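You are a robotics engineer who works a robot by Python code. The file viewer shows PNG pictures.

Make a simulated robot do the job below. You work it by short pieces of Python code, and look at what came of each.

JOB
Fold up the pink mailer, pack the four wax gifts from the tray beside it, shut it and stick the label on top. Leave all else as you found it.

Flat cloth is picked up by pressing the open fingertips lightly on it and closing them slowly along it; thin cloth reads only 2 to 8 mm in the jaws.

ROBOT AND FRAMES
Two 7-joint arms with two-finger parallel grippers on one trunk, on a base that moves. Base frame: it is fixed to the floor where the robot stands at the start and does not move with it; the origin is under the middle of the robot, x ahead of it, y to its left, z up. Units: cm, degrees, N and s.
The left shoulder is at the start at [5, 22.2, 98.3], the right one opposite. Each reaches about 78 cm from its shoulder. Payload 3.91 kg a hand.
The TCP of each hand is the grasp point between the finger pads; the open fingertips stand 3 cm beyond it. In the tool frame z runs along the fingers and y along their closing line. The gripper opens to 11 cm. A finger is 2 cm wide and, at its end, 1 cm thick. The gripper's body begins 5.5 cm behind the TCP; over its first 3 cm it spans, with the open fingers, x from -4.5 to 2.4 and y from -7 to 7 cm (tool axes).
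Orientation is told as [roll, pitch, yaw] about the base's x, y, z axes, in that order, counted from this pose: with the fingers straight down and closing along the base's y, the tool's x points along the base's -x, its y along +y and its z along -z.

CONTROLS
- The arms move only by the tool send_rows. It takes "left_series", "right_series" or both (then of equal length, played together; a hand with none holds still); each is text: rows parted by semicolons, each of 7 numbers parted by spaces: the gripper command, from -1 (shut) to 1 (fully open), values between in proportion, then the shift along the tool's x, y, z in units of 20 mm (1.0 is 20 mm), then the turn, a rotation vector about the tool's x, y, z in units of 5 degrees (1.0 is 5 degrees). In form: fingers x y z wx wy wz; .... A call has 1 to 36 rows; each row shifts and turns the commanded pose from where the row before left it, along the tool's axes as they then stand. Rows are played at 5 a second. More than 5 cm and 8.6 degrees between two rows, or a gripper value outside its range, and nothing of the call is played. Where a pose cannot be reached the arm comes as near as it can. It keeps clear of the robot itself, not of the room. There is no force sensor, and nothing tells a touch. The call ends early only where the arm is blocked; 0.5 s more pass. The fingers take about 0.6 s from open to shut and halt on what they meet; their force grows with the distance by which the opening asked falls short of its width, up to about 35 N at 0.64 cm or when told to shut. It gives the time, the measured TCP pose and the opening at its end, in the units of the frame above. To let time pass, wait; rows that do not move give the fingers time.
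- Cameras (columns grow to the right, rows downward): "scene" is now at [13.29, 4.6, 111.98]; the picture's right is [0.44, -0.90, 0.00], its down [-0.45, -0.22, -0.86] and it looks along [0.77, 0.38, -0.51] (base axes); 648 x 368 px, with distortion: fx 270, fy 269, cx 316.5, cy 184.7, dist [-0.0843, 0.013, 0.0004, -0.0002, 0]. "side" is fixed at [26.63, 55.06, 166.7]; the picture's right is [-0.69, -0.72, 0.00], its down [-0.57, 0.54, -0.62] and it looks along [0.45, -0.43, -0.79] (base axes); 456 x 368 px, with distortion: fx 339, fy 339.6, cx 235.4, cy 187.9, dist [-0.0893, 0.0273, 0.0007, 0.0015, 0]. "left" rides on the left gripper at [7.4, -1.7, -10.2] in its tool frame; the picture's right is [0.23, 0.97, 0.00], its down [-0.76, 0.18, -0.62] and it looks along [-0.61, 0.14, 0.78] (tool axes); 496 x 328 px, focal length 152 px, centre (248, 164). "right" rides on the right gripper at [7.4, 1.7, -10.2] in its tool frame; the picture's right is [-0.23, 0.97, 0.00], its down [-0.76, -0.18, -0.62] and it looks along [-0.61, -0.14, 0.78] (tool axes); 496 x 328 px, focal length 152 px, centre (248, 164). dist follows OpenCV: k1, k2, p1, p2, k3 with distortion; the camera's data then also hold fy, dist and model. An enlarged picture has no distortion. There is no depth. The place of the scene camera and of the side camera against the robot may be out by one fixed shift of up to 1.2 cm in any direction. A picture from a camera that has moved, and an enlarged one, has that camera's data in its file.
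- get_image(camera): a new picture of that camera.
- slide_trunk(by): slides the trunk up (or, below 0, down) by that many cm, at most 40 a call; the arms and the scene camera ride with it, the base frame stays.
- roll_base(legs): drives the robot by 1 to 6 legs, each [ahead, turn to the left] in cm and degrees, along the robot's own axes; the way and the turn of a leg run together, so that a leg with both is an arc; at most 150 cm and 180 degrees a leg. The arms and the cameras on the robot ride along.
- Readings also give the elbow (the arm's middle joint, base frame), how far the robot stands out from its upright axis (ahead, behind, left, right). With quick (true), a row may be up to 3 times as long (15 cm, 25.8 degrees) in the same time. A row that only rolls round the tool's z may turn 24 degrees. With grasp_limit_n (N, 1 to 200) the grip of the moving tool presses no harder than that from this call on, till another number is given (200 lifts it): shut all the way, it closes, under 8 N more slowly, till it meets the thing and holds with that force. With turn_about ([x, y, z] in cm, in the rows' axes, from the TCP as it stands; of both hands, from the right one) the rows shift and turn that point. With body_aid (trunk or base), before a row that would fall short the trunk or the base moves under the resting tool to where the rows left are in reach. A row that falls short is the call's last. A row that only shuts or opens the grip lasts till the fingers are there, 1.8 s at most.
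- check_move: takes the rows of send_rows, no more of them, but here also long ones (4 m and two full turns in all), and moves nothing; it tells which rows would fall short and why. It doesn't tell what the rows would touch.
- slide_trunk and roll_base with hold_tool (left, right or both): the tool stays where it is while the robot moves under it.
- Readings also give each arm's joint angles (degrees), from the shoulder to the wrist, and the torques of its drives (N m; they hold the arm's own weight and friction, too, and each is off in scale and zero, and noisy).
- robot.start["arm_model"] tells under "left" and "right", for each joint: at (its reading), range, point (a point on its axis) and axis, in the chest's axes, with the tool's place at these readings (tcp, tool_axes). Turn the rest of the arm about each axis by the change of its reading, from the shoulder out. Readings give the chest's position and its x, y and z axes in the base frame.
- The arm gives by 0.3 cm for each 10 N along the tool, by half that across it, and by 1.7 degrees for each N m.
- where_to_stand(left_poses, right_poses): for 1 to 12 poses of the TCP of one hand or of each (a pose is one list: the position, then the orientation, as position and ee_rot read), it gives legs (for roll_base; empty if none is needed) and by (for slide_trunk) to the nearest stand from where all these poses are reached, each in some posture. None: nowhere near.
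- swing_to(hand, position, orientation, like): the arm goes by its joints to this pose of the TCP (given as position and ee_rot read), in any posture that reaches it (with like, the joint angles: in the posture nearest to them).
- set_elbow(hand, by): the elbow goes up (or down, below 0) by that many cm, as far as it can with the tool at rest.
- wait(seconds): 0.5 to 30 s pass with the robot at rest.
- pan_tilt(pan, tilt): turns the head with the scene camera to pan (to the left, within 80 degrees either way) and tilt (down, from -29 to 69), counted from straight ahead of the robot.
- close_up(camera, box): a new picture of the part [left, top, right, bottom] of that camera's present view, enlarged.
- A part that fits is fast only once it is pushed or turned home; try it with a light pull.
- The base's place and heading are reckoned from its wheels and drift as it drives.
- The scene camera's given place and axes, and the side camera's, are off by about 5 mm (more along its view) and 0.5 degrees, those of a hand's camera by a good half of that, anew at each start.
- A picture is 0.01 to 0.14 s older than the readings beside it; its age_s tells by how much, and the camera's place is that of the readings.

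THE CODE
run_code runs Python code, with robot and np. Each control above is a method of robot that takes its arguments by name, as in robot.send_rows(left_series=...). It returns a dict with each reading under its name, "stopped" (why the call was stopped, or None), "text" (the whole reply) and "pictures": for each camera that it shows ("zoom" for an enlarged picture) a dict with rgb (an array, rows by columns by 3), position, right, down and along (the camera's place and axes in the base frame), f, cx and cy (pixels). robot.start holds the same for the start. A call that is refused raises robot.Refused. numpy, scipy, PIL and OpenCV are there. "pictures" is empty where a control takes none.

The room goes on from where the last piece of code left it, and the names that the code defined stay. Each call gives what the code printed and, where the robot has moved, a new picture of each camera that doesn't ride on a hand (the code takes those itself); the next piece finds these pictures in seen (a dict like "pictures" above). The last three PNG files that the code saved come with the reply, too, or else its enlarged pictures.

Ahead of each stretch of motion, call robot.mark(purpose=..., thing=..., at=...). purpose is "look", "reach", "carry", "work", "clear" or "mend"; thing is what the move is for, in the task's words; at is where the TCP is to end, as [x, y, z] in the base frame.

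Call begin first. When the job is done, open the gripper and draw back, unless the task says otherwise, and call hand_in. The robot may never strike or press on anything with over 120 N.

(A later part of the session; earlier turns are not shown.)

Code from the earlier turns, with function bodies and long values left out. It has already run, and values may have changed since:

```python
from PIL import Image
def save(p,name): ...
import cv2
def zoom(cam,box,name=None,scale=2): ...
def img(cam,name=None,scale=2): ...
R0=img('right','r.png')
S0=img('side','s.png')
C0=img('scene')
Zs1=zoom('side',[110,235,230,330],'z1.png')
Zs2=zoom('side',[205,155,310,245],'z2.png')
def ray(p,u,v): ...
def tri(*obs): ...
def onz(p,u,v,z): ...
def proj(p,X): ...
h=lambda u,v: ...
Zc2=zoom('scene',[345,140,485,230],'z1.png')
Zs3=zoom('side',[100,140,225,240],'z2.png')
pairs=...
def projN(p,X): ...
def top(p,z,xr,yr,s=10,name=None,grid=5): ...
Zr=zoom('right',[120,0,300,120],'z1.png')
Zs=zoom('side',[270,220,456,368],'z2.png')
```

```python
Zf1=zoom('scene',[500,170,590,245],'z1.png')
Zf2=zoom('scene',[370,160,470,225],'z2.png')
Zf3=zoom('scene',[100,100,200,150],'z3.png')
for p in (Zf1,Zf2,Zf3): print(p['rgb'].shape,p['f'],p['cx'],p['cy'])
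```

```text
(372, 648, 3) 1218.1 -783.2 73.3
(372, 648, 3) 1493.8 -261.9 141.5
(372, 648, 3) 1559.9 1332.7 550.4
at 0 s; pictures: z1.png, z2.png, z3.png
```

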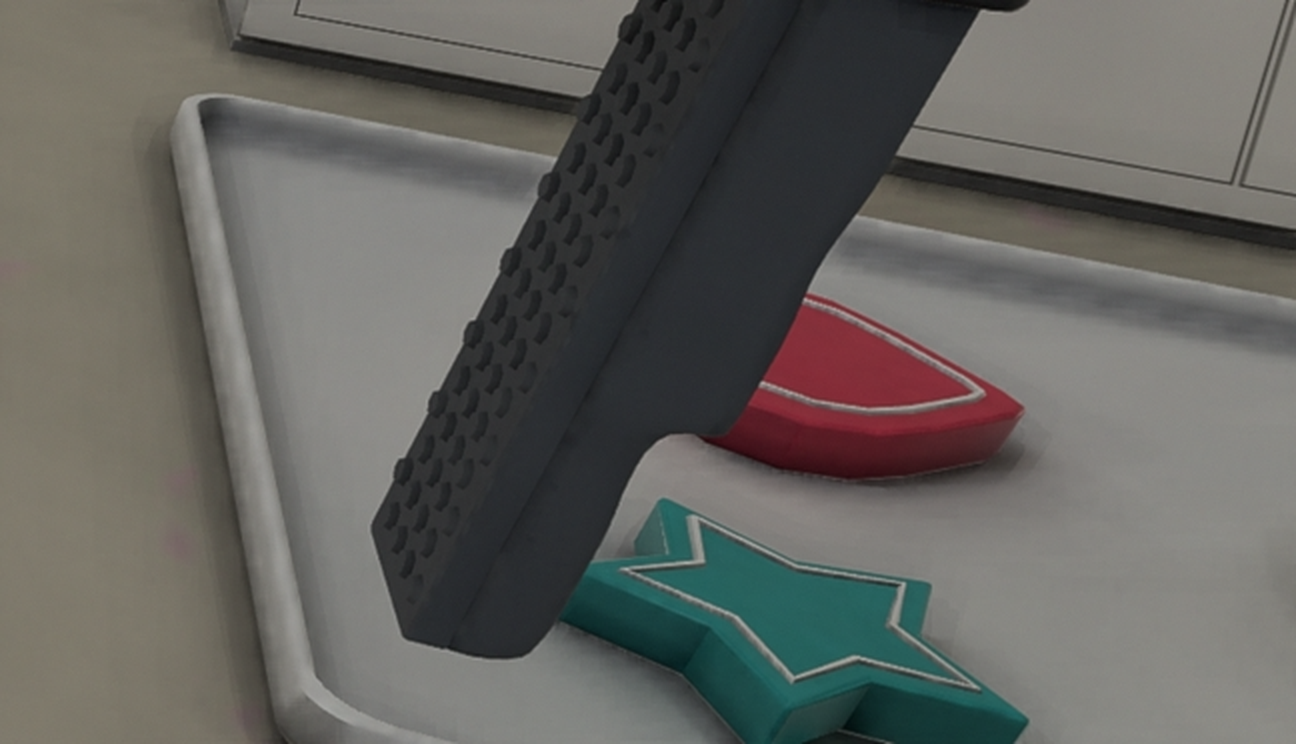

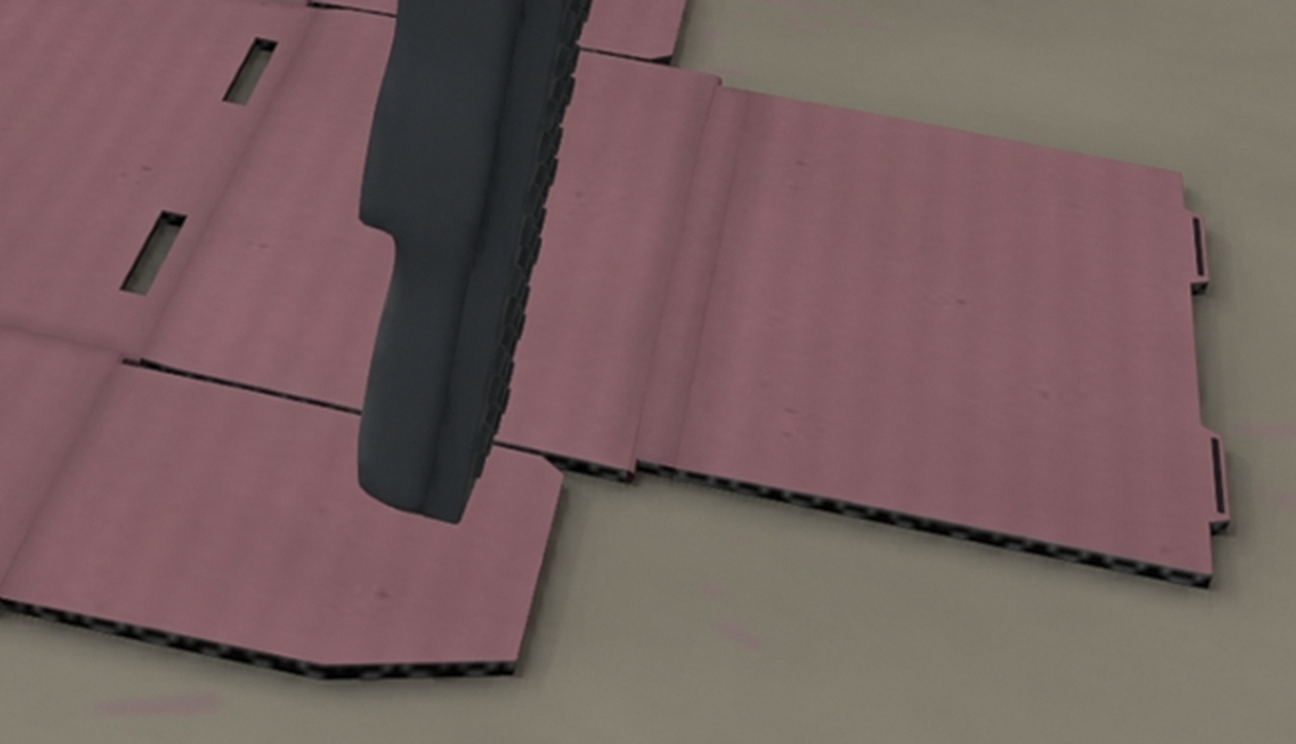

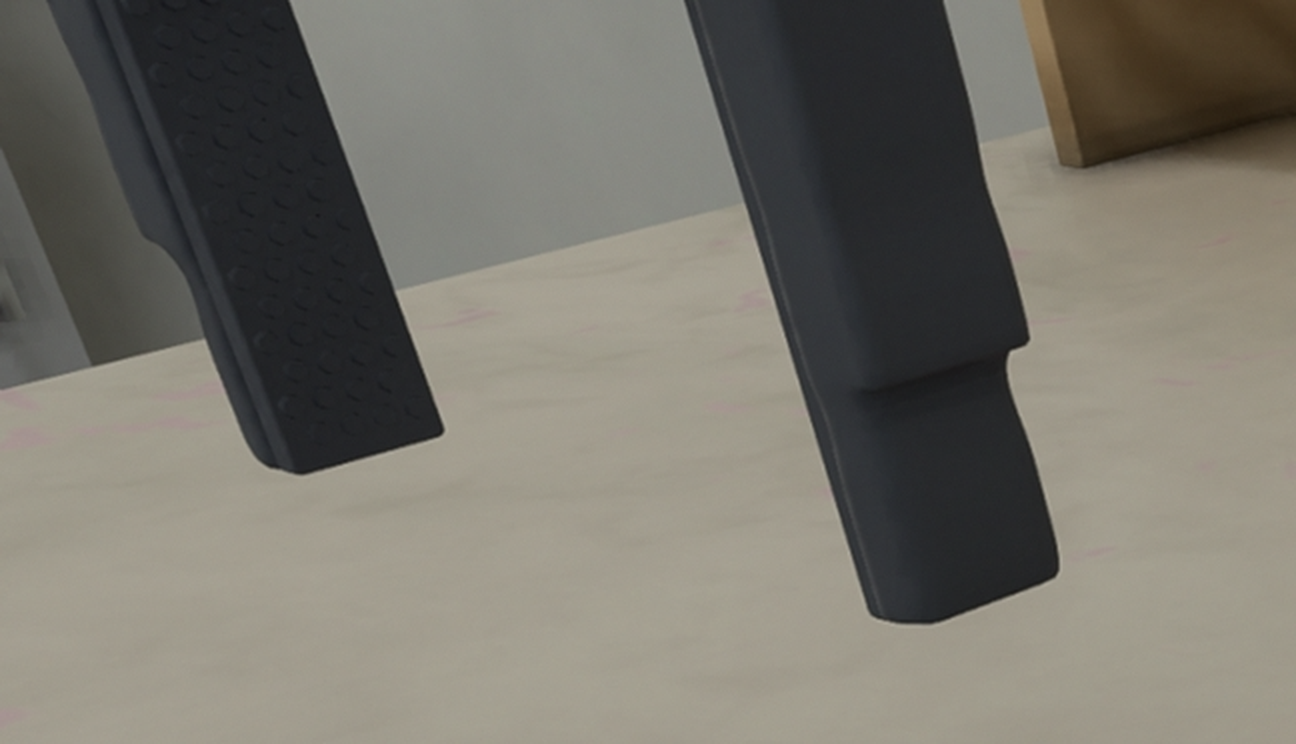

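```python
from scipy.spatial.transform import Rotation as Rot, Slerp
from scipy.optimize import least_squares
RD=np.diag([-1.,1,-1])
def Rrpy(r,p,y): return Rot.from_euler('xyz',[r,p,y],degrees=True).as_matrix()@RD
def rpy(R): return Rot.from_matrix(R@RD.T).as_euler('xyz',degrees=True)
def rx(a): return Rot.from_euler('x',a,degrees=True).as_matrix()
def ry(a): return Rot.from_euler('y',a,degrees=True).as_matrix()
def rz(a): return Rot.from_euler('z',a,degrees=True).as_matrix()
AM=robot.start['arm_model']
def fk(hand,q,allp=False):
    m=AM[hand];R=np.eye(3);t=np.zeros(3);pts=[]
    for i in range(7):
        ax=np.array(m['axis'][i]);ax=ax/np.linalg.norm(ax);p=np.array(m['point'][i])
        pts.append(R@p+t)
        Ri=Rot.from_rotvec(ax*np.radians(q[i]-m['at'][i])).as_matrix()
        t=R@(p-Ri@p)+t;R=R@Ri
    P=R@np.array(m['tcp'])+t;Rt=R@np.array(m['tool_axes']).T
    return (P,Rt,pts) if allp else (P,Rt)
def ik(hand,P,R,chest,q0=None,hd=0,n=6):
    m=AM[hand];lo,hi=np.array(m['range']).T
    Pc=rz(-hd)@(np.array(P)-chest);Rc=rz(-hd)@R
    best=None;rng=np.random.default_rng(0)
    mid=(lo+hi)/2
    for k in range(n):
        s=np.array(q0 if (k==0 and q0 is not None) else (m['at'] if k<=1 else rng.uniform(lo*.7,hi*.7)),float);s=np.clip(s,lo+3,hi-3)
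        def f(q):
            p,r=fk(hand,q);return np.r_[p-Pc,Rot.from_matrix(r@Rc.T).as_rotvec()*30,(q-s)*1e-3]
        o=least_squares(f,s,bounds=(lo+2,hi-2),max_nfev=60)
        e=np.linalg.norm(o.fun[:6])
        if best is None or e<best[0]: best=(e,o.x)
        if e<.05:break
    return best
import time
t0=time.time()
for zc in (106,113,120):
    ch=np.array([18,20,zc]);print('chest',zc)
    for hand,P,R in [('left',[52,30,88],Rrpy(0,0,-90)),('right',[67,19,88],Rrpy(0,0,90)),('left',[77,42,88],Rrpy(0,0,0)),('left',[89,42,88],Rrpy(0,-40,0)),('right',[59,-35,88],Rrpy(0,0,0)),('right',[91,1,92],rz(8)@ry(-90)@Rrpy(0,0,90)),('left',[65,52,88],Rrpy(0,0,0)),('left',[70,35,112],Rrpy(0,-45,0))]:
        e,q=ik(hand,P,R,ch,n=3);print(hand,P,round(e,2),q.round())
print(time.time()-t0)
```

```text
chest 106
left [52, 30, 88] 0.0 [ 142.   11. -145.  123.  -48.   40.  155.]
right [67, 19, 88] 0.0 [ 124.   -7. -145.   75.  -30.   57.  134.]
left [77, 42, 88] 0.0 [ 100.   25. -110.   54.  107.  -83.   26.]
left [89, 42, 88] 0.0 [  96.   25. -113.   54.   82.  -43.   40.]
right [59, -35, 88] 1.4 [ 131.   72. -145.   71.  -73.   81.  170.]
right [91, 1, 92] 0.0 [  82.   31. -104.   67.  148.   34. -142.]
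left [65, 52, 88] 0.0 [-48. 137.  28.  93. 122. -62.  26.]
left [70, 35, 112] 0.0 [-37. 145.  60. 103.  91. -64.  66.]
chest 113
left [52, 30, 88] 0.05 [ 128.   12. -145.  122.  -69.   36.  170.]
right [67, 19, 88] 0.0 [ 115.   -7. -145.   74.  -38.   51.  138.]
left [77, 42, 88] 0.0 [  93.   24. -111.   52.  105.  -76.   26.]
left [89, 42, 88] 0.0 [  90.   22. -116.   50.   80.  -36.   42.]
right [59, -35, 88] 1.07 [ 120.   71. -145.   71.  -70.   69.  170.]
right [91, 1, 92] 0.01 [  69.   27.  -94.   56.  131.   32. -135.]
left [65, 52, 88] 0.0 [-58. 138.  28.  92. 118. -53.  28.]
left [70, 35, 112] 0.0 [-40. 145.  53. 111.  81. -57.  77.]
chest 120
left [52, 30, 88] 2.0 [ 114.   13. -145.  113.  -77.   37.  170.]
right [67, 19, 88] 0.0 [ 104.   -7. -145.   69.  -46.   48.  141.]
left [77, 42, 88] 0.0 [  86.   20. -116.   46.  108.  -68.   23.]
left [89, 42, 88] 0.0 [  81.   17. -118.   39.   82.  -29.   40.]
right [59, -35, 88] 0.29 [ 107.   68. -145.   69.  -66.   57.  170.]
right [91, 1, 92] 1.96 [ 60.   1. -96.   4.  84.  32. -81.]
left [65, 52, 88] 0.96 [-64. 145.  19.  90. 124. -39.  25.]
left [70, 35, 112] 0.0 [-49. 145.  51. 115.  67. -55.  88.]
6.631235837936401
at 0 s; pictures: none, as the robot has not moved
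```

```python
robot.mark(purpose='reach',thing='pink mailer',at=[57,42,112])
r=robot.slide_trunk(by=12); print(r['stopped'])
r=robot.roll_base(legs=[[0,60],[16.2,0],[12,-58]]); print(r['stopped'])
r=robot.pan_tilt(pan=5,tilt=50); print(r['text'])
last=r
```

```text
None
None
t: 10.2
left_position: [53.81, 65.34, 112.78]
left_ee_rot: [0.0, 0.0, 1.8]
left_opening: 10.99
left_joint angles: [-7.4, 121.3, 19.5, 88.8, 121.3, -99.9, 9.1]
left_joint torques: [6.9, 9.22, 4.9, -2.54, 0.02, 0.02, -0.01]
left_elbow: [25.72, 67.34, 126.0]
right_position: [58.41, 21.96, 110.35]
right_ee_rot: [0.0, -0.1, 1.8]
right_opening: 10.98
right_joint angles: [105.0, 8.6, -72.0, 83.2, -76.7, 111.3, -100.5]
right_joint torques: [13.7, 0.03, 5.5, -2.17, 0.06, 0.1, -0.04]
right_elbow: [52.53, -3.91, 118.44]
trunk travel left (down, up): [-34.4, 13.9]
robot x, y, heading: [18.22, 19.78, 1.9]
stands out: [44.8, 29.3, 53.8, 31.2]
chest position: [18.13, 19.66, 110.19]
chest axes: [[0.9995, 0.0323, 0.0], [-0.0323, 0.9995, 0.0], [0.0, 0.0, 1.0]]
head pan, tilt: [5.0, 50.0]
at 10 s; pictures: scene, side
```

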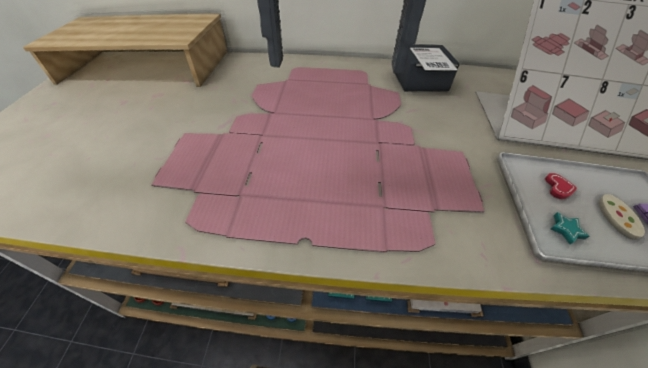

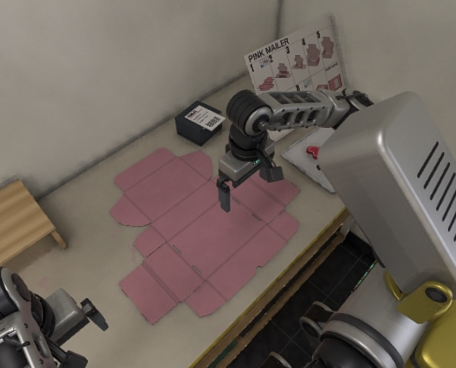

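```python
R1=img('right','r.png'); L1=img('left','l.png'); C1=img('scene'); S1=img('side')
Zc3=zoom('scene',[140,60,500,262],'z1.png')
print(Zc3['f'],Zc3['cx'],Zc3['cy'])
```

```text
458.9 316.9 229.8
at 10 s; pictures: r.png, l.png, z1.png
```

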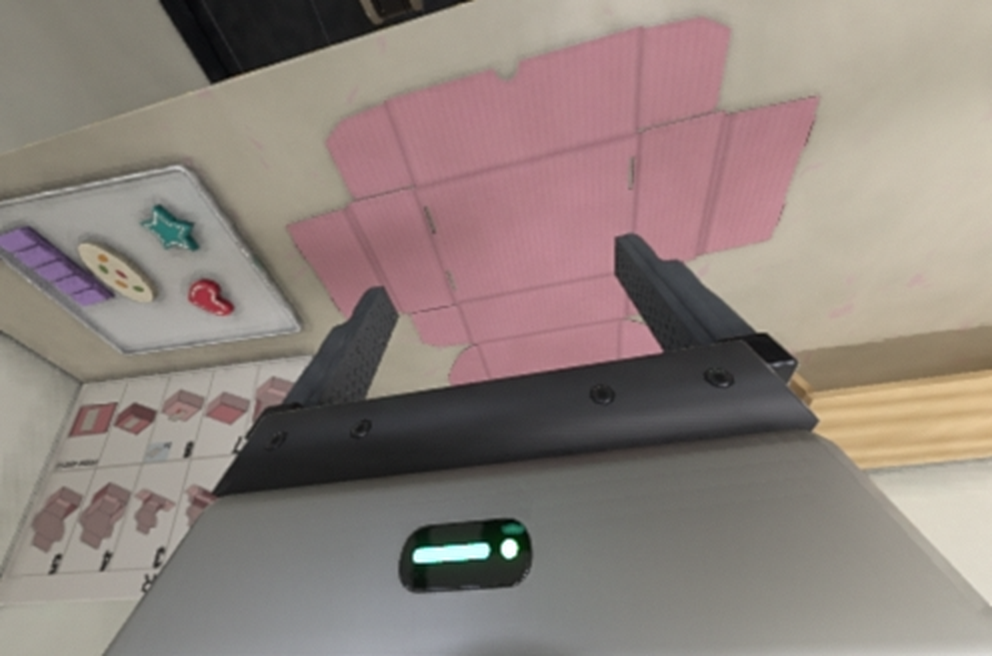

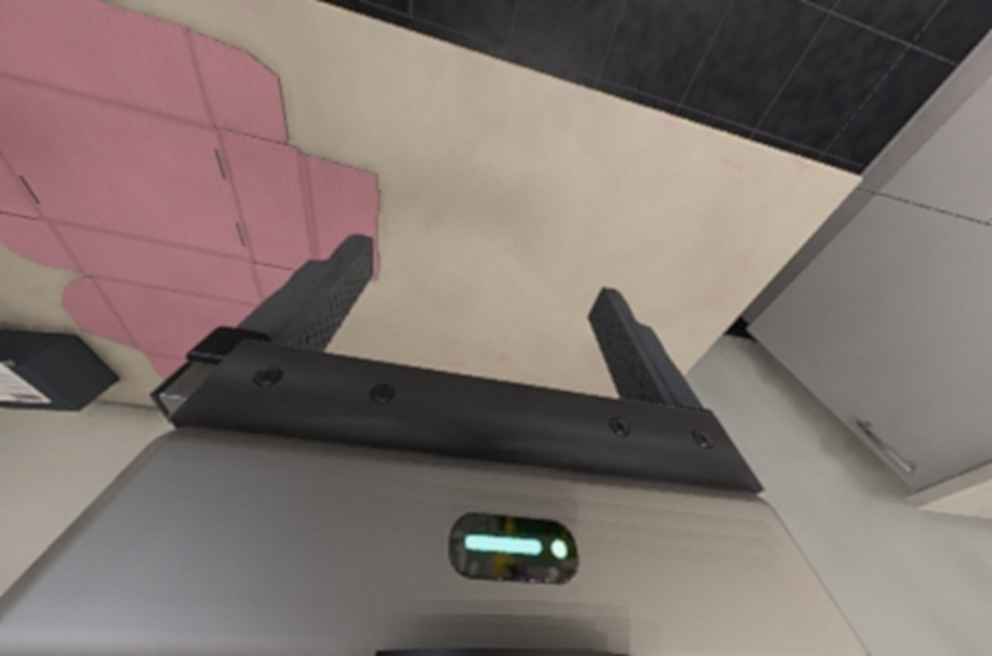

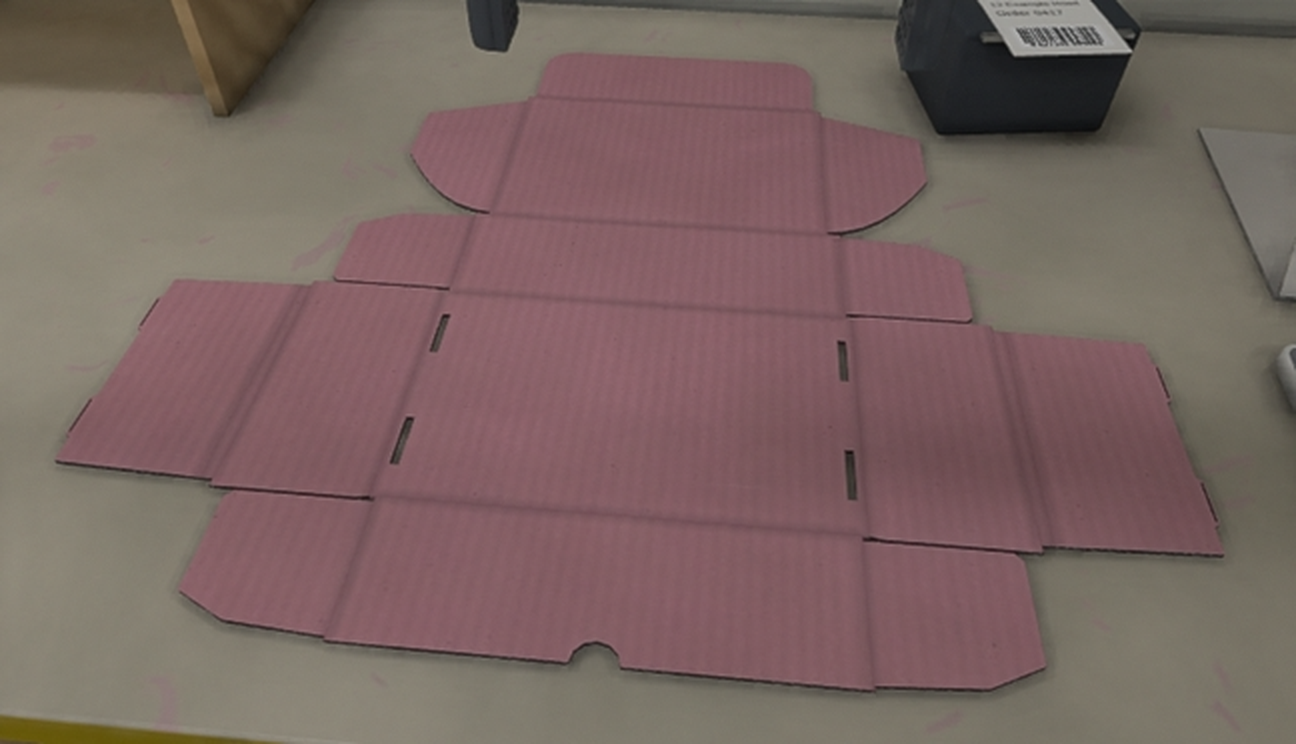

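```python
Zr1=zoom('right',[135,0,420,180],'z1.png')
Zl1=zoom('left',[0,0,200,150],'z2.png')
Zr2=zoom('right',[170,100,350,180],'z3.png')
for p in (Zr1,Zl1,Zr2): print(p['rgb'].shape,p['f'],p['cx'],p['cy'])
```

```text
(328, 496, 3) 265.1 196.7 285.4
(328, 496, 3) 333.0 542.3 358.6
(328, 496, 3) 419.7 214.9 230.1
at 10 s; pictures: z1.png, z2.png, z3.png
```

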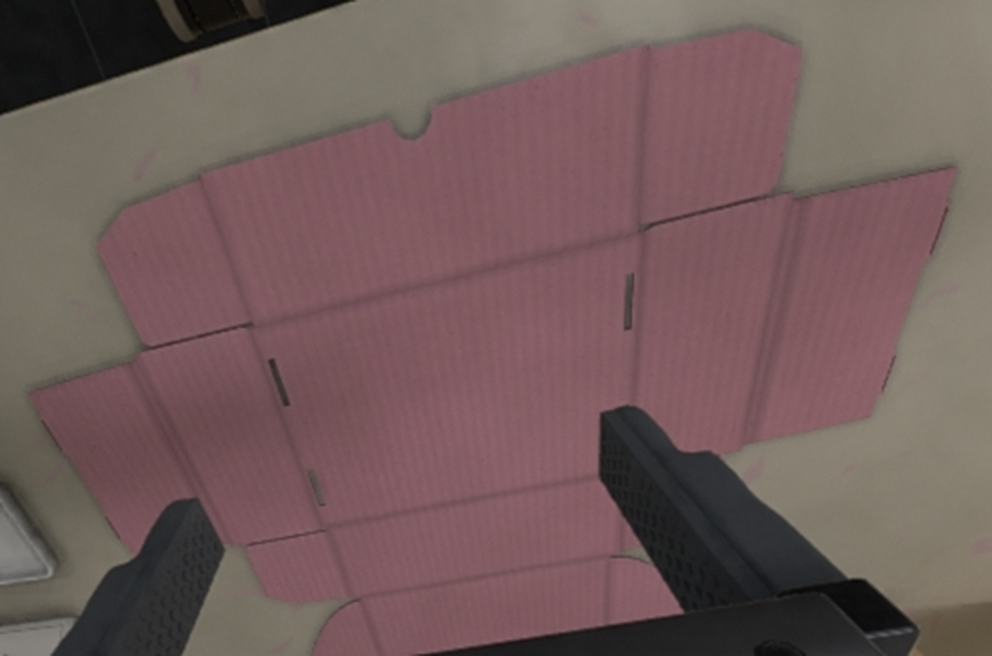

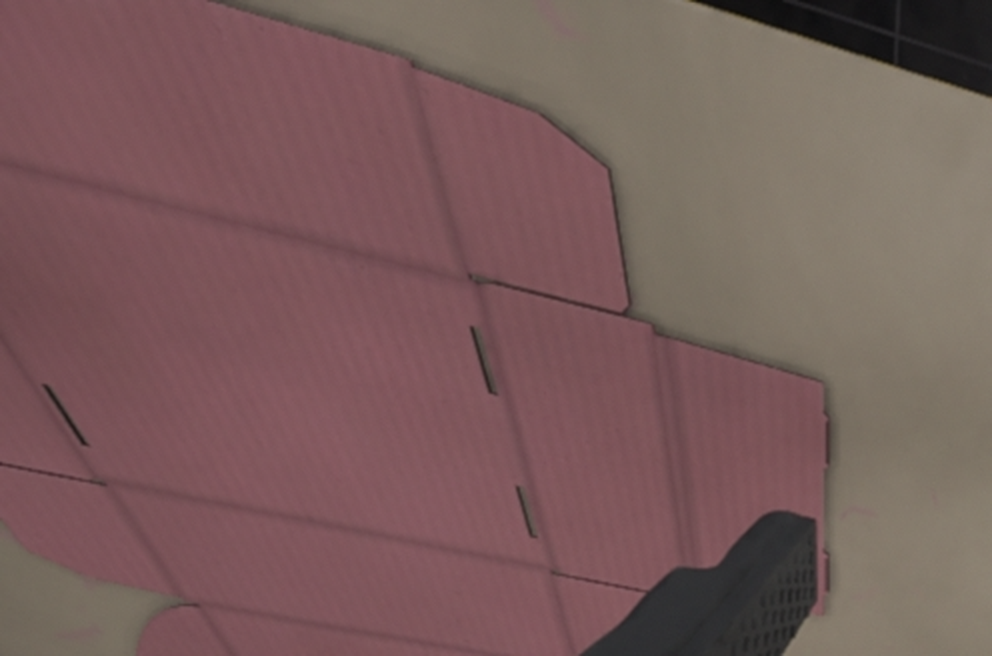

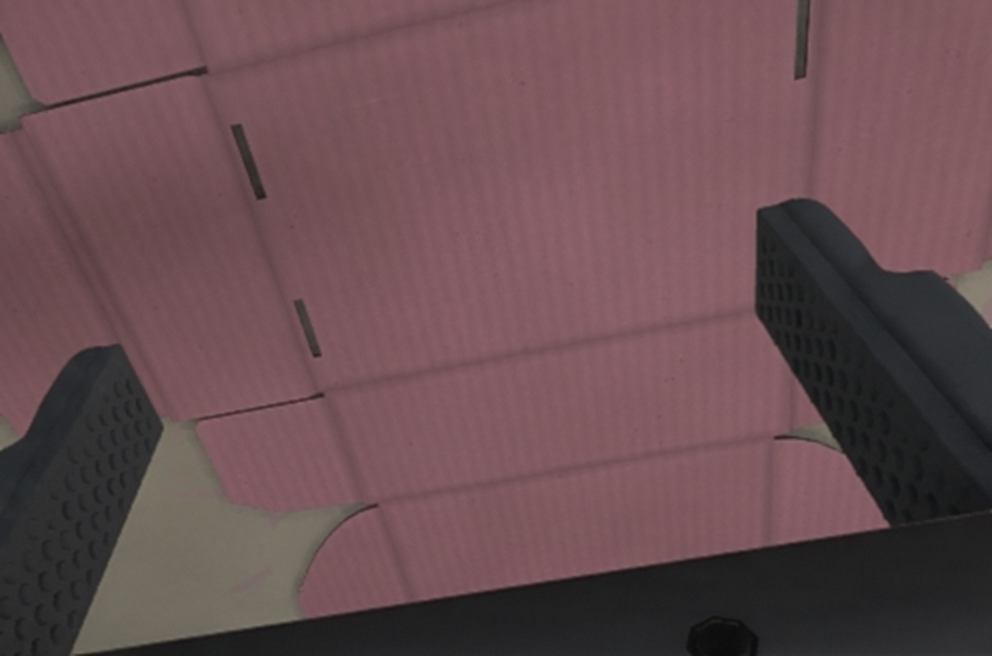

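```python
h=lambda u,v:(u/2,v/2)
# features: name -> box coords symmetric ; side s=+1 left, -1 right
OBS=[]
def ob(cam,p,d):
    for k,uv in d.items(): OBS.append((cam,p,k,h(*uv)))
ob('scene',Zc3,{'flapN+':(55,461),'flapN-':(1223,554),'flapF+':(175,280),'flapF-':(1145,344),'slotN+':(402,440),'slotN-':(851,475),'slotF+':(440,332),'slotF-':(843,361),
 'fw+':(324,639),'fw-':(874,690),'fe+':(179,591),'fe-':(1046,666),'wallN+':(209,485),'wallN-':(1042,551),'wallF+':(314,282),'wallF-':(991,326),'be+':(358,223),'be-':(963,261),
 'lidN+':(489,212),'lidN-':(829,233),'wing+':(430,112),'wing-':(921,141),'wing2+':(410,155),'wing2-':(927,182),'lidF+':(529,96),'lidF-':(820,111),'flN+':(373,496),'flN-':(864,537),'flF+':(449,289),'flF-':(847,315)})
ob('right',Zr1,{'flapN+':(956,167),'flapN-':(28,394),'flapF+':(872,416),'slotN+':(629,302),'slotN-':(279,382),'slotF-':(317,488),'fw+':(649,44),'fw-':(201,175),'fe+':(801,46),'fe-':(98,243),'wallN+':(793,192),'wallN-':(135,352),'wallF+':(743,451),'flN+':(643,231),'flN-':(252,324)})
ob('right',Zr2,{'slotN-':(249,162),'slotF-':(308,328),'flN-':(207,70),'flF-':(324,395),'lidN-':(378,505),'lidN+':(775,437),'be-':(231,500)})
ob('left',Zl1,{'flapN+':(824,382),'flapF+':(824,613),'slotN+':(484,360),'slotF+':(527,512),'slotF-':(66,415),'fw+':(413,61),'fe+':(609,168),'wallN+':(653,325),'flN+':(470,276),'flF+':(551,572),'flF-':(105,484),'lidN-':(197,605)})
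ob('side',Zs1,{'flapN+':(328,688),'flapF+':(71,380),'flN+':(732,350),'flF+':(442,61),'fe+':(689,626),'be+':(188,85),'slotN+':(667,267),'slotF+':(518,118),'wallN+':(545,517),'wallF+':(259,208)})
ob('side',Zs2,{'flapN-':(812,296),'flapF-':(524,91),'flN-':(534,577),'flF-':(209,317),'fe-':(800,554),'be-':(236,126),'slotN-':(444,517),'slotF-':(277,382),'wallN-':(686,437),'wallF-':(365,196),'fw-':(710,717)})
ob('side',Zs3,{'lidF+':(172,397),'lidF-':(571,128),'lidN+':(385,608),'lidN-':(793,303),'wing+':(70,537),'wing2+':(143,613),'wing-':(731,87),'wing2-':(807,147)})
def pose(r,hand): return np.array(r[hand+'_position'],float),Rrpy(*r[hand+'_ee_rot'])
PR,RR=pose(last,'right');PL,RL=pose(last,'left')
FIX=[('right',Zr2,PR+RR@[1,-5.5,3],h(121,345)),('right',Zr2,PR+RR@[-1,-5.5,3],h(163,428)),('right',Zr2,PR+RR@[1,5.5,3],h(757,209)),('right',Zr2,PR+RR@[-1,5.5,3],h(755,314)),
 ('left',Zl1,PL+RL@[1,-5.5,3],h(815,518)),('left',Zl1,PL+RL@[-1,-5.5,3],h(817,600))]
for c,p,X,uv in FIX: print(c,proj(p,X),uv)
def corr(p,c):
    q=dict(p);M=np.stack([p['right'],p['down'],p['along']],1)
    q['position']=np.array(p['position'])+M@c[:3];M2=M@Rot.from_rotvec(np.radians(c[3:])).as_matrix()
    q['right'],q['down'],q['along']=M2.T;return q
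names=sorted({k[:-1] for _,_,k,_ in OBS});cams=['scene','right','left','side']
sig={'scene':[.8,.8,.8,.4,.4,.4],'right':[.25,.25,.25,.25,.25,.25],'left':[.25,.25,.25,.25,.25,.25],'side':[1.5,1.5,.8,.7,.7,.7]}
def unpack(x):
    return x[:3],{c:x[3+6*i:9+6*i] for i,c in enumerate(cams)},{n:x[27+2*i:29+2*i] for i,n in enumerate(names)}
def res(x):
    (y0,yaw,z),C,F=unpack(x);out=[]
    for c,p,k,uv in OBS:
        a,b=F[k[:-1]];s=1 if k[-1]=='+' else -1
        X=np.array([57,y0,z])+rz(yaw)@[a,s*b,0];out+=list((proj(corr(p,C[c]),X)-uv)/0.8)
    for c in cams: out+=list(C[c]/sig[c])
    return np.array(out)
x0=np.r_[25.4,1.9,85.3,np.zeros(24)]
for n in names:
    c,p,k,uv=[o for o in OBS if o[2]==n+'+'][0];X=rz(-1.9)@(onz(p,*uv,85.3)-[57,25.4,0]);x0=np.r_[x0,X[0],X[1]]
o=least_squares(res,x0,loss='soft_l1');g,C,F=unpack(o.x)
print(g,np.sqrt(np.mean(o.fun**2)));print(C)
a0=F['flN'][0]
for n in names: print(n,F[n]-[a0,0])
print('origin',np.array([57,g[0],g[2]])+rz(g[1])@[a0,0,0])
```

```text
right [ 61.7  171.91] (60.5, 172.5)
right [ 84.75 215.4 ] (81.5, 214.0)
right [375.38 104.52] (378.5, 104.5)
right [375.16 158.11] (377.5, 157.0)
left [414.29 258.26] (407.5, 259.0)
left [414.48 300.47] (408.5, 300.0)
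[24.66  1.2  84.98] 0.5769443604908434
{'scene': array([ 0.22, -0.08,  1.18,  0.36,  0.03, -0.07]), 'right': array([-0.07, -0.02, -0.03,  0.14,  0.04, -0.06]), 'left': array([ 0.12,  0.03, -0.07,  0.18,  0.17,  0.22]), 'side': array([-0.49, -0.38,  0.91, -0.04,  0.43,  0.3 ])}
be [21.54 18.84]
fe [-5.9  18.76]
flF [15.78 11.64]
flN [ 0.   11.64]
flapF [14.94 28.04]
flapN [ 0.74 27.96]
fw [-7.64 11.61]
lidF [38.47 10.82]
lidN [23.57 10.88]
slotF [11.94 11.24]
slotN [ 3.78 11.24]
wallF [15.68 19.82]
wallN [ 0.04 19.75]
wing [35.28 17.74]
wing2 [30.03 17.69]
origin [57.37 24.67 84.98]
at 10 s; pictures: none, as the robot has not moved
```

```python
CAL=dict(C)
BO=np.array([57.37,24.67,85.0]);BY=1.2
def B(a,b,z=0): return BO+rz(BY)@np.array([a,b,z],float)
def toB(X): return rz(-BY)@(np.array(X,float)-BO)
def RB(yaw=0,pitch=0,roll=0): return rz(BY)@rx(roll)@ry(pitch)@Rrpy(0,0,yaw)
CMD={hd:[*pose(last,hd),11.0] for hd in ('left','right')}
def key(pt,R,w,loc=(0,0,3)): return [np.array(pt,float)-R@np.array(loc,float),R,float(w)]
def slerp(R0,R1,t): return Rot.from_rotvec(Rot.from_matrix(R1@R0.T).as_rotvec()*t).as_matrix()@R0
def ang(R0,R1): return np.degrees(np.linalg.norm(Rot.from_matrix(R1@R0.T).as_rotvec()))
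def lin(k0,k1,n=None,v=3.0,w=7.5):
    if n is None: n=max(1,int(np.ceil(max(np.linalg.norm(k1[0]-k0[0])/v,ang(k0[1],k1[1])/w))))
    return [[k0[0]+(k1[0]-k0[0])*t,slerp(k0[1],k1[1],t),k0[2]+(k1[2]-k0[2])*t] for t in np.arange(1,n+1)/n]
def bez(k0,k1,c0=(0,0,0),c1=(0,0,0),n=None,v=3.6,w=7.5,rot=(0,1),grip=(0,1)):
    # cubic Bezier, even steps with gentle ends; turn and grip run within the given parts of the way
    P=[k0[0],k0[0]+np.array(c0),k1[0]+np.array(c1),k1[0]];s=np.linspace(0,1,200)[:,None]
    X=(1-s)**3*P[0]+3*(1-s)**2*s*P[1]+3*(1-s)*s*s*P[2]+s**3*P[3]
    L=np.r_[0,np.cumsum(np.linalg.norm(np.diff(X,axis=0),axis=1))]
    if n is None: n=max(2,int(np.ceil(max(1.25*L[-1]/v,ang(k0[1],k1[1])/w/(rot[1]-rot[0])))))
    out=[]
    for t in np.arange(1,n+1)/n:
        e=.5*t+.5*(3*t*t-2*t**3)
        p=np.array([np.interp(e*L[-1],L,X[:,i]) for i in range(3)])
        tr=np.clip((t-rot[0])/(rot[1]-rot[0]),0,1);tg=np.clip((t-grip[0])/(grip[1]-grip[0]),0,1)
        out.append([p,slerp(k0[1],k1[1],tr),k0[2]+(k1[2]-k0[2])*tg])
    return out
def rows(k0,path):
    out=[];P,R=k0[0],k0[1]
    for p,r,w in path:
        d=R.T@(p-P)/2;a=np.degrees(Rot.from_matrix(R.T@r).as_rotvec())/5
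        out.append('%.4f %.4f %.4f %.4f %.4f %.4f %.4f'%(np.clip(2*w/11-1,-1,1),*d,*a));P,R=p,r
    return '; '.join(out)
def pad(L,R):
    if L and R:
        n=max(len(L),len(R));L=L+[L[-1]]*(n-len(L));R=R+[R[-1]]*(n-len(R))
    return L,R
def check(L=None,R=None):
    L,R=pad(L,R);kw={}
    if L: kw['left_series']=rows(CMD['left'],L)
    if R: kw['right_series']=rows(CMD['right'],R)
    r=robot.check_move(**kw);print('check:',r['text']);return r
def report(r):
    for hd in ('left','right'):
        P,R=pose(r,hd);e=P-CMD[hd][0]
        print(hd,'tcp',P,'tipB',toB(P+R@[0,0,3]),'err',rz(-BY)@e,'rot',np.degrees(Rot.from_matrix(R@CMD[hd][1].T).as_rotvec()),'open',r[hd+'_opening'],'q',np.round(r[hd+'_joint angles']).astype(int))
    print('t',r['t'],'stopped',r['stopped'],'chest',r['chest position'])
def go(L=None,R=None,quiet=False,**kw0):
    global last
    L,R=pad(L,R);n=len(L or R)
    for i in range(0,n,36):
        kw=dict(kw0)
        if L: kw['left_series']=rows(CMD['left'],L[i:i+36])
        if R: kw['right_series']=rows(CMD['right'],R[i:i+36])
        r=robot.send_rows(**kw);last=r
        if L: CMD['left']=list(L[i:i+36][-1])
        if R: CMD['right']=list(R[i:i+36][-1])
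        if r['stopped']:
            print('STOPPED',r['text']);report(r);raise RuntimeError('stopped')
    if not quiet: report(r)
    return r
def mark(purpose,thing,k): robot.mark(purpose=purpose,thing=thing,at=[round(float(x),1) for x in k[0]])
kH=key(B(10,-6.5,1.5),RB(0),6)
kL=key(B(-7.64-1.0,5,1.5),RB(-90,-7),6,(0,-3,3))
pL=bez(CMD['left'],kL,c0=(0,-12,-2),c1=(0,2,10),n=17);pR=bez(CMD['right'],kH,c0=(3,-2,-3),c1=(0,0,6),n=12)
r=check(pL,pR);print({k:v for k,v in r.items() if k not in('text','pictures')})
```

```text
check: left hand would fall short: row 16, 17 (row 16: joint 1, 2 at its end (1 is at the shoulder); short by 0.7 cm and 2.0 degrees; another posture of the arm reaches the last pose; with body_aid the robot looks for a place from which the rows are in reach)
{'stopped': None, 'left hand would fall short': 'row 16, 17 (row 16: joint 1, 2 at its end (1 is at the shoulder); short by 0.7 cm and 2.0 degrees; another posture of the arm reaches the last pose; with body_aid the robot looks for a place from which the rows are in reach)'}
at 10 s; pictures: scene, side
```

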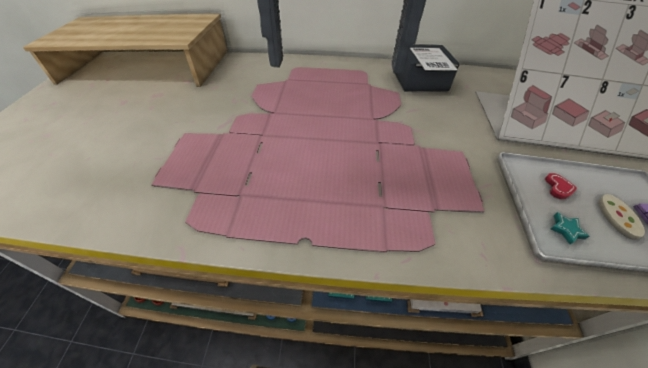

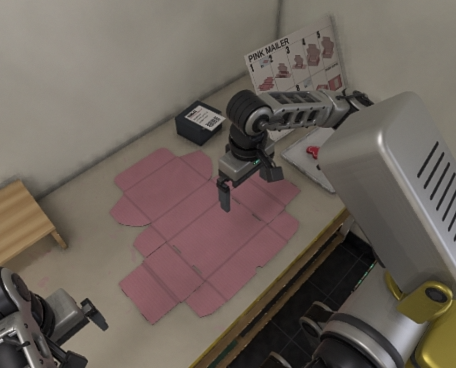

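```python
def chestof(r): return np.array(r['chest position']),np.degrees(np.arctan2(r['chest axes'][0][1],r['chest axes'][0][0]))
def ike(hand,P,R,ez,s,ch=None):
    chest,hd=chestof(last)
    if ch is not None: chest=ch
    m=AM[hand];lo,hi=np.array(m['range']).T;lo=lo.copy();hi=hi.copy();lo[6]=-400;hi[6]=400
    Pc=rz(-hd)@(np.array(P)-chest);Rc=rz(-hd)@R
    def f(q):
        p,r,pts=fk(hand,q,True);return np.r_[p-Pc,Rot.from_matrix(r@Rc.T).as_rotvec()*30,(pts[3][2]-ez)*.05]
    o=least_squares(f,np.clip(s,lo+3,hi-3),bounds=(lo+1,hi-1),max_nfev=50)
    return round(float(np.linalg.norm(o.fun[:6])),1),o.x.round().astype(int),(chest+rz(hd)@fk(hand,o.x,True)[2][3]).round()
for hand,s in (('left',1),('right',-1)):
    for nm,k in [('front edge',key(B(-5,5*s,0),RB(-90*s,-7),6)),('hold',key(B(10,6*s,0),RB(0),6)),('side edge',key(B(8,26*s,0),RB(0),6)),('back ear',key(B(20,17*s,0),RB(0,-10),6)),('far side',key(B(8,-8*s,0),RB(0),6))]:
        for ez in (-8,4):
            print(hand,nm,ez,*ike(hand,k[0],k[1],ez,np.array([80,25,-80,90,100,-80,0.])))
```

```text
left front edge -8 0.0 [  71   34  -78  126   71 -100   -2] [ 46.  58. 102.]
left front edge 4 0.0 [ 100   33 -108  126   83  -75    3] [ 48.  57. 114.]
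left hold -8 0.0 [  72   23  -70   84   72 -101   55] [ 49.  53. 102.]
left hold 4 0.0 [ 100   23 -110   84  101  -75   57] [ 50.  53. 114.]
left side edge -8 0.0 [  63   51  -58   92   74 -101   34] [ 40.  65. 102.]
left side edge 4 0.0 [ 104   52 -116   92   98  -75   36] [ 41.  65. 114.]
left back ear -8 0.0 [ 71  28 -61  68  61 -92  32] [ 48.  55. 102.]
left back ear 4 0.0 [ 100   28 -117   68  101  -65   36] [ 49.  55. 114.]
left far side -8 0.0 [  73    1  -71   71   68 -101   65] [ 51.  41. 102.]
left far side 4 0.0 [  99    0 -110   71  106  -74   66] [ 52.  41. 114.]
right front edge -8 0.0 [  73   18  -81  117   70 -101    6] [ 52.  -9. 102.]
right front edge 4 0.0 [  99   17 -105  117   85  -76   11] [ 53.  -8. 114.]
right hold -8 0.0 [  73   11  -70   76   69 -101   61] [ 52.  -5. 102.]
right hold 4 0.0 [  99   11 -110   76  104  -75   62] [ 53.  -5. 114.]
right side edge -8 0.0 [  67   44  -64   96   75 -101   47] [ 46. -21. 102.]
right side edge 4 0.0 [ 102   45 -113   96   97  -75   49] [ 47. -21. 114.]
right back ear -8 0.0 [ 72  20 -64  66  60 -93  40] [ 52. -10. 102.]
right back ear 4 0.0 [ 100   20 -116   66  101  -66   45] [ 52. -10. 114.]
right far side -8 0.0 [  72  -16  -64   52   56 -102   61] [ 50.   8. 102.]
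right far side 4 0.0 [ 100  -16 -117   52  117  -74   63] [ 51.   9. 114.]
at 10 s; pictures: none, as the robot has not moved
```

```python
mark('reach','pink mailer floor (hold it down)',kH)
go(None,pR)
R2=img('right')
kL0=key(B(-7.64-1.0,6,9),RB(-90,-7),6,(0,-3,3))
mark('reach','pink mailer front wall',kL0)
r=robot.swing_to(hand='left',position=list(kL0[0]),orientation=list(rpy(kL0[1])),like=[88,33,-95,124,78,-88,0]);last=r
CMD['left']=[kL0[0],kL0[1],11.0];report(r)
Zr3=zoom('right',[60,0,440,230],'z1.png');Zl3=zoom('left',[60,0,440,230],'z2.png')
```

```text
left tcp [ 53.81  65.35 112.78] tipB [-2.71 40.75 24.78] err [0.   0.01 0.  ] rot [0. 0. 0.] open 10.99 q [  -7  121   20   89  121 -100    9]
right tcp [67.39 18.47 89.59] tipB [ 9.87 -6.41  1.59] err [-0.11  0.09  0.09] rot [-0.01  0.3   0.3 ] open 5.99 q [  90   14  -93   77  -89   87 -117]
t 13.1 stopped None chest [18.13, 19.67, 110.17]
left tcp [51.16 30.5  97.27] tipB [-5.73  5.95  9.29] err [-0.06 -0.04 -0.07] rot [-0.1  0.1  0.1] open 10.99 q [ 95  37 -82 128  92 -96   0]
right tcp [67.4  18.47 89.55] tipB [ 9.88 -6.41  1.55] err [-0.1   0.09  0.05] rot [-0.01  0.3   0.3 ] open 5.99 q [  90   14  -94   77  -88   86 -117]
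t 17.0 stopped None chest [18.21, 19.66, 110.57]
at 17 s; pictures: scene, side, z1.png, z2.png
```

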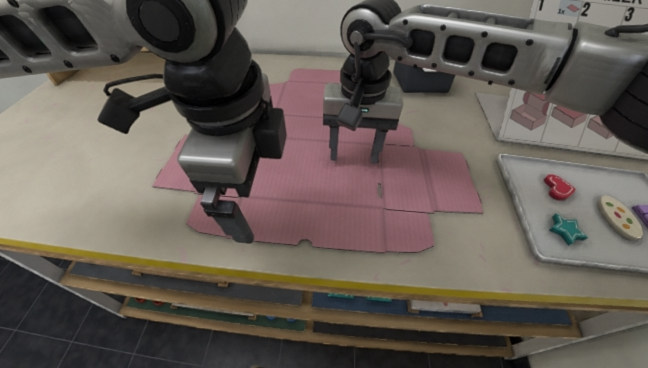

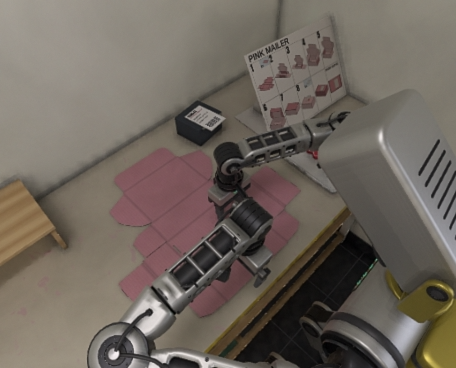

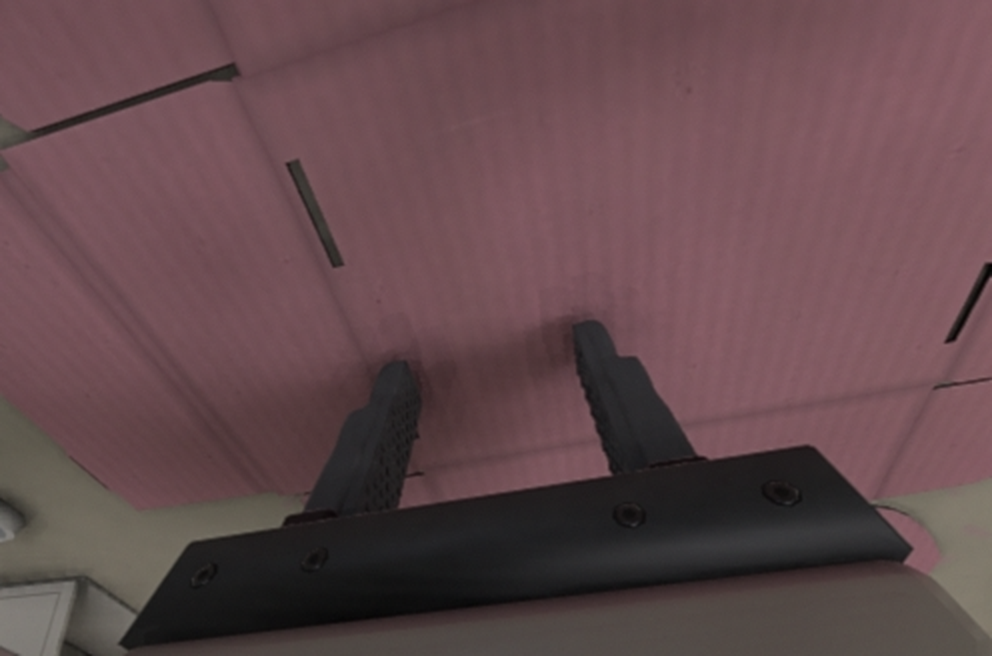

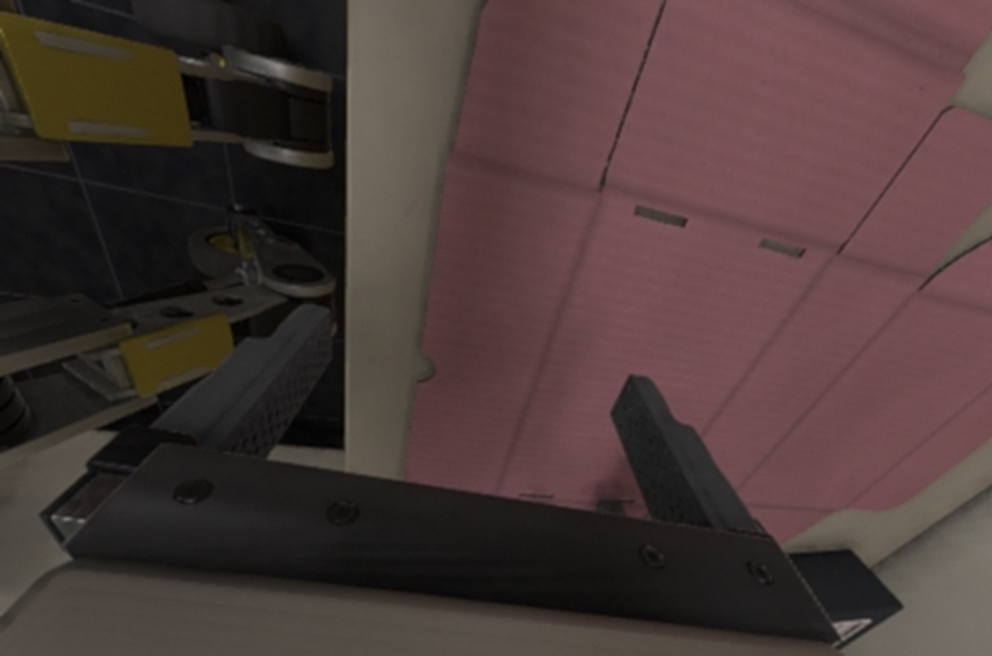

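```python
ob('right',Zr3,{'flN-':(236,71),'slotN-':(315,213),'slotF+':(972,302),'flF+':(935,388),'flF-':(422,475),'wallN-':(1,152),'flapF-':(137,510)})
ob('left',Zl3,{'fw+':(450,152),'flN+':(601,189),'slotN+':(661,216),'slotF+':(782,248),'flF+':(839,252),'lidN+':(920,289),'slotN-':(536,496)})
o=least_squares(res,o.x,loss='soft_l1');g,C,F=unpack(o.x)
print(g,np.sqrt(np.mean(o.fun**2)));print(C)
a0=F['flN'][0]
for n in names: print(n,F[n]-[a0,0])
print('origin',np.array([57,g[0],g[2]])+rz(g[1])@[a0,0,0])
print(o.fun[-24-28:-24].reshape(-1,2)*.8)
```

```text
[24.85  1.37 85.25] 0.6125190451973425
{'scene': array([ 0.1 , -0.25,  1.27,  0.34, -0.08, -0.2 ]), 'right': array([ 0.  , -0.03, -0.04,  0.16,  0.24, -0.1 ]), 'left': array([ 0.04,  0.01, -0.07,  0.26,  0.2 ,  0.14]), 'side': array([-0.55, -0.32,  1.26, -0.06,  0.38,  0.15])}
be [21.36 18.7 ]
fe [-5.86 18.63]
flF [15.65 11.57]
flN [ 0.   11.57]
flapF [14.82 27.84]
flapN [ 0.73 27.76]
fw [-7.59 11.51]
lidF [38.16 10.73]
lidN [23.38 10.81]
slotF [11.8  11.17]
slotN [ 3.72 11.16]
wallF [15.55 19.67]
wallN [ 0.05 19.6 ]
wing [34.99 17.6 ]
wing2 [29.78 17.55]
origin [57.34 24.86 85.25]
[[-0.12 -0.48]
 [ 0.45  1.16]
 [-1.25  0.86]
 [ 0.01 -0.3 ]
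 [ 0.16 -1.  ]
 [-0.84 -0.13]
 [-0.14 -0.33]
 [-0.01 -0.6 ]
 [-0.05  0.39]
 [ 0.16 -0.2 ]
 [ 0.33 -0.47]
 [-0.27  0.77]
 [-0.26  0.36]
 [ 0.09  0.01]]
at 17 s; pictures: none, as the robot has not moved
```

```python
CAL=dict(C);BO=np.array([57.34,24.86,85.25]);BY=1.37
kH=key(B(10,-6.5,-0.45),RB(0),6)
kL=key(B(-7.6-0.7,5,0.35),RB(-90,-7),6,(0,-3,3))
mark('reach','pink mailer front wall',kL)
pR=lin(CMD['right'],kH,n=5);pL=bez(CMD['left'],kL,c1=(0,0,3),n=5,grip=(0,.6))
go(pL,pR)
print(last['right_joint torques'])
Zl4=zoom('left',[150,70,340,200],'z1.png');zoom('scene',[200,180,340,260],'z2.png');
```

```text
left tcp [51.48 29.77 88.9 ] tipB [-5.38  5.05  0.67] err [-0.05  0.05 -0.04] rot [ 0.   -0.   -0.17] open 6.01 q [ 88  35 -92 127  79 -89   2]
right tcp [67.48 18.59 88.25] tipB [ 9.98 -6.52  0.  ] err [-0.01 -0.01  0.45] rot [-0.1   0.1   0.13] open 5.99 q [  90   14  -95   76  -89   86 -117]
t 18.4 stopped None chest [18.18, 19.59, 109.8]
[11.22, -1.64, 3.49, -1.38, -0.01, -0.36, -0.02]
at 18 s; pictures: scene, side, z1.png, z2.png
```

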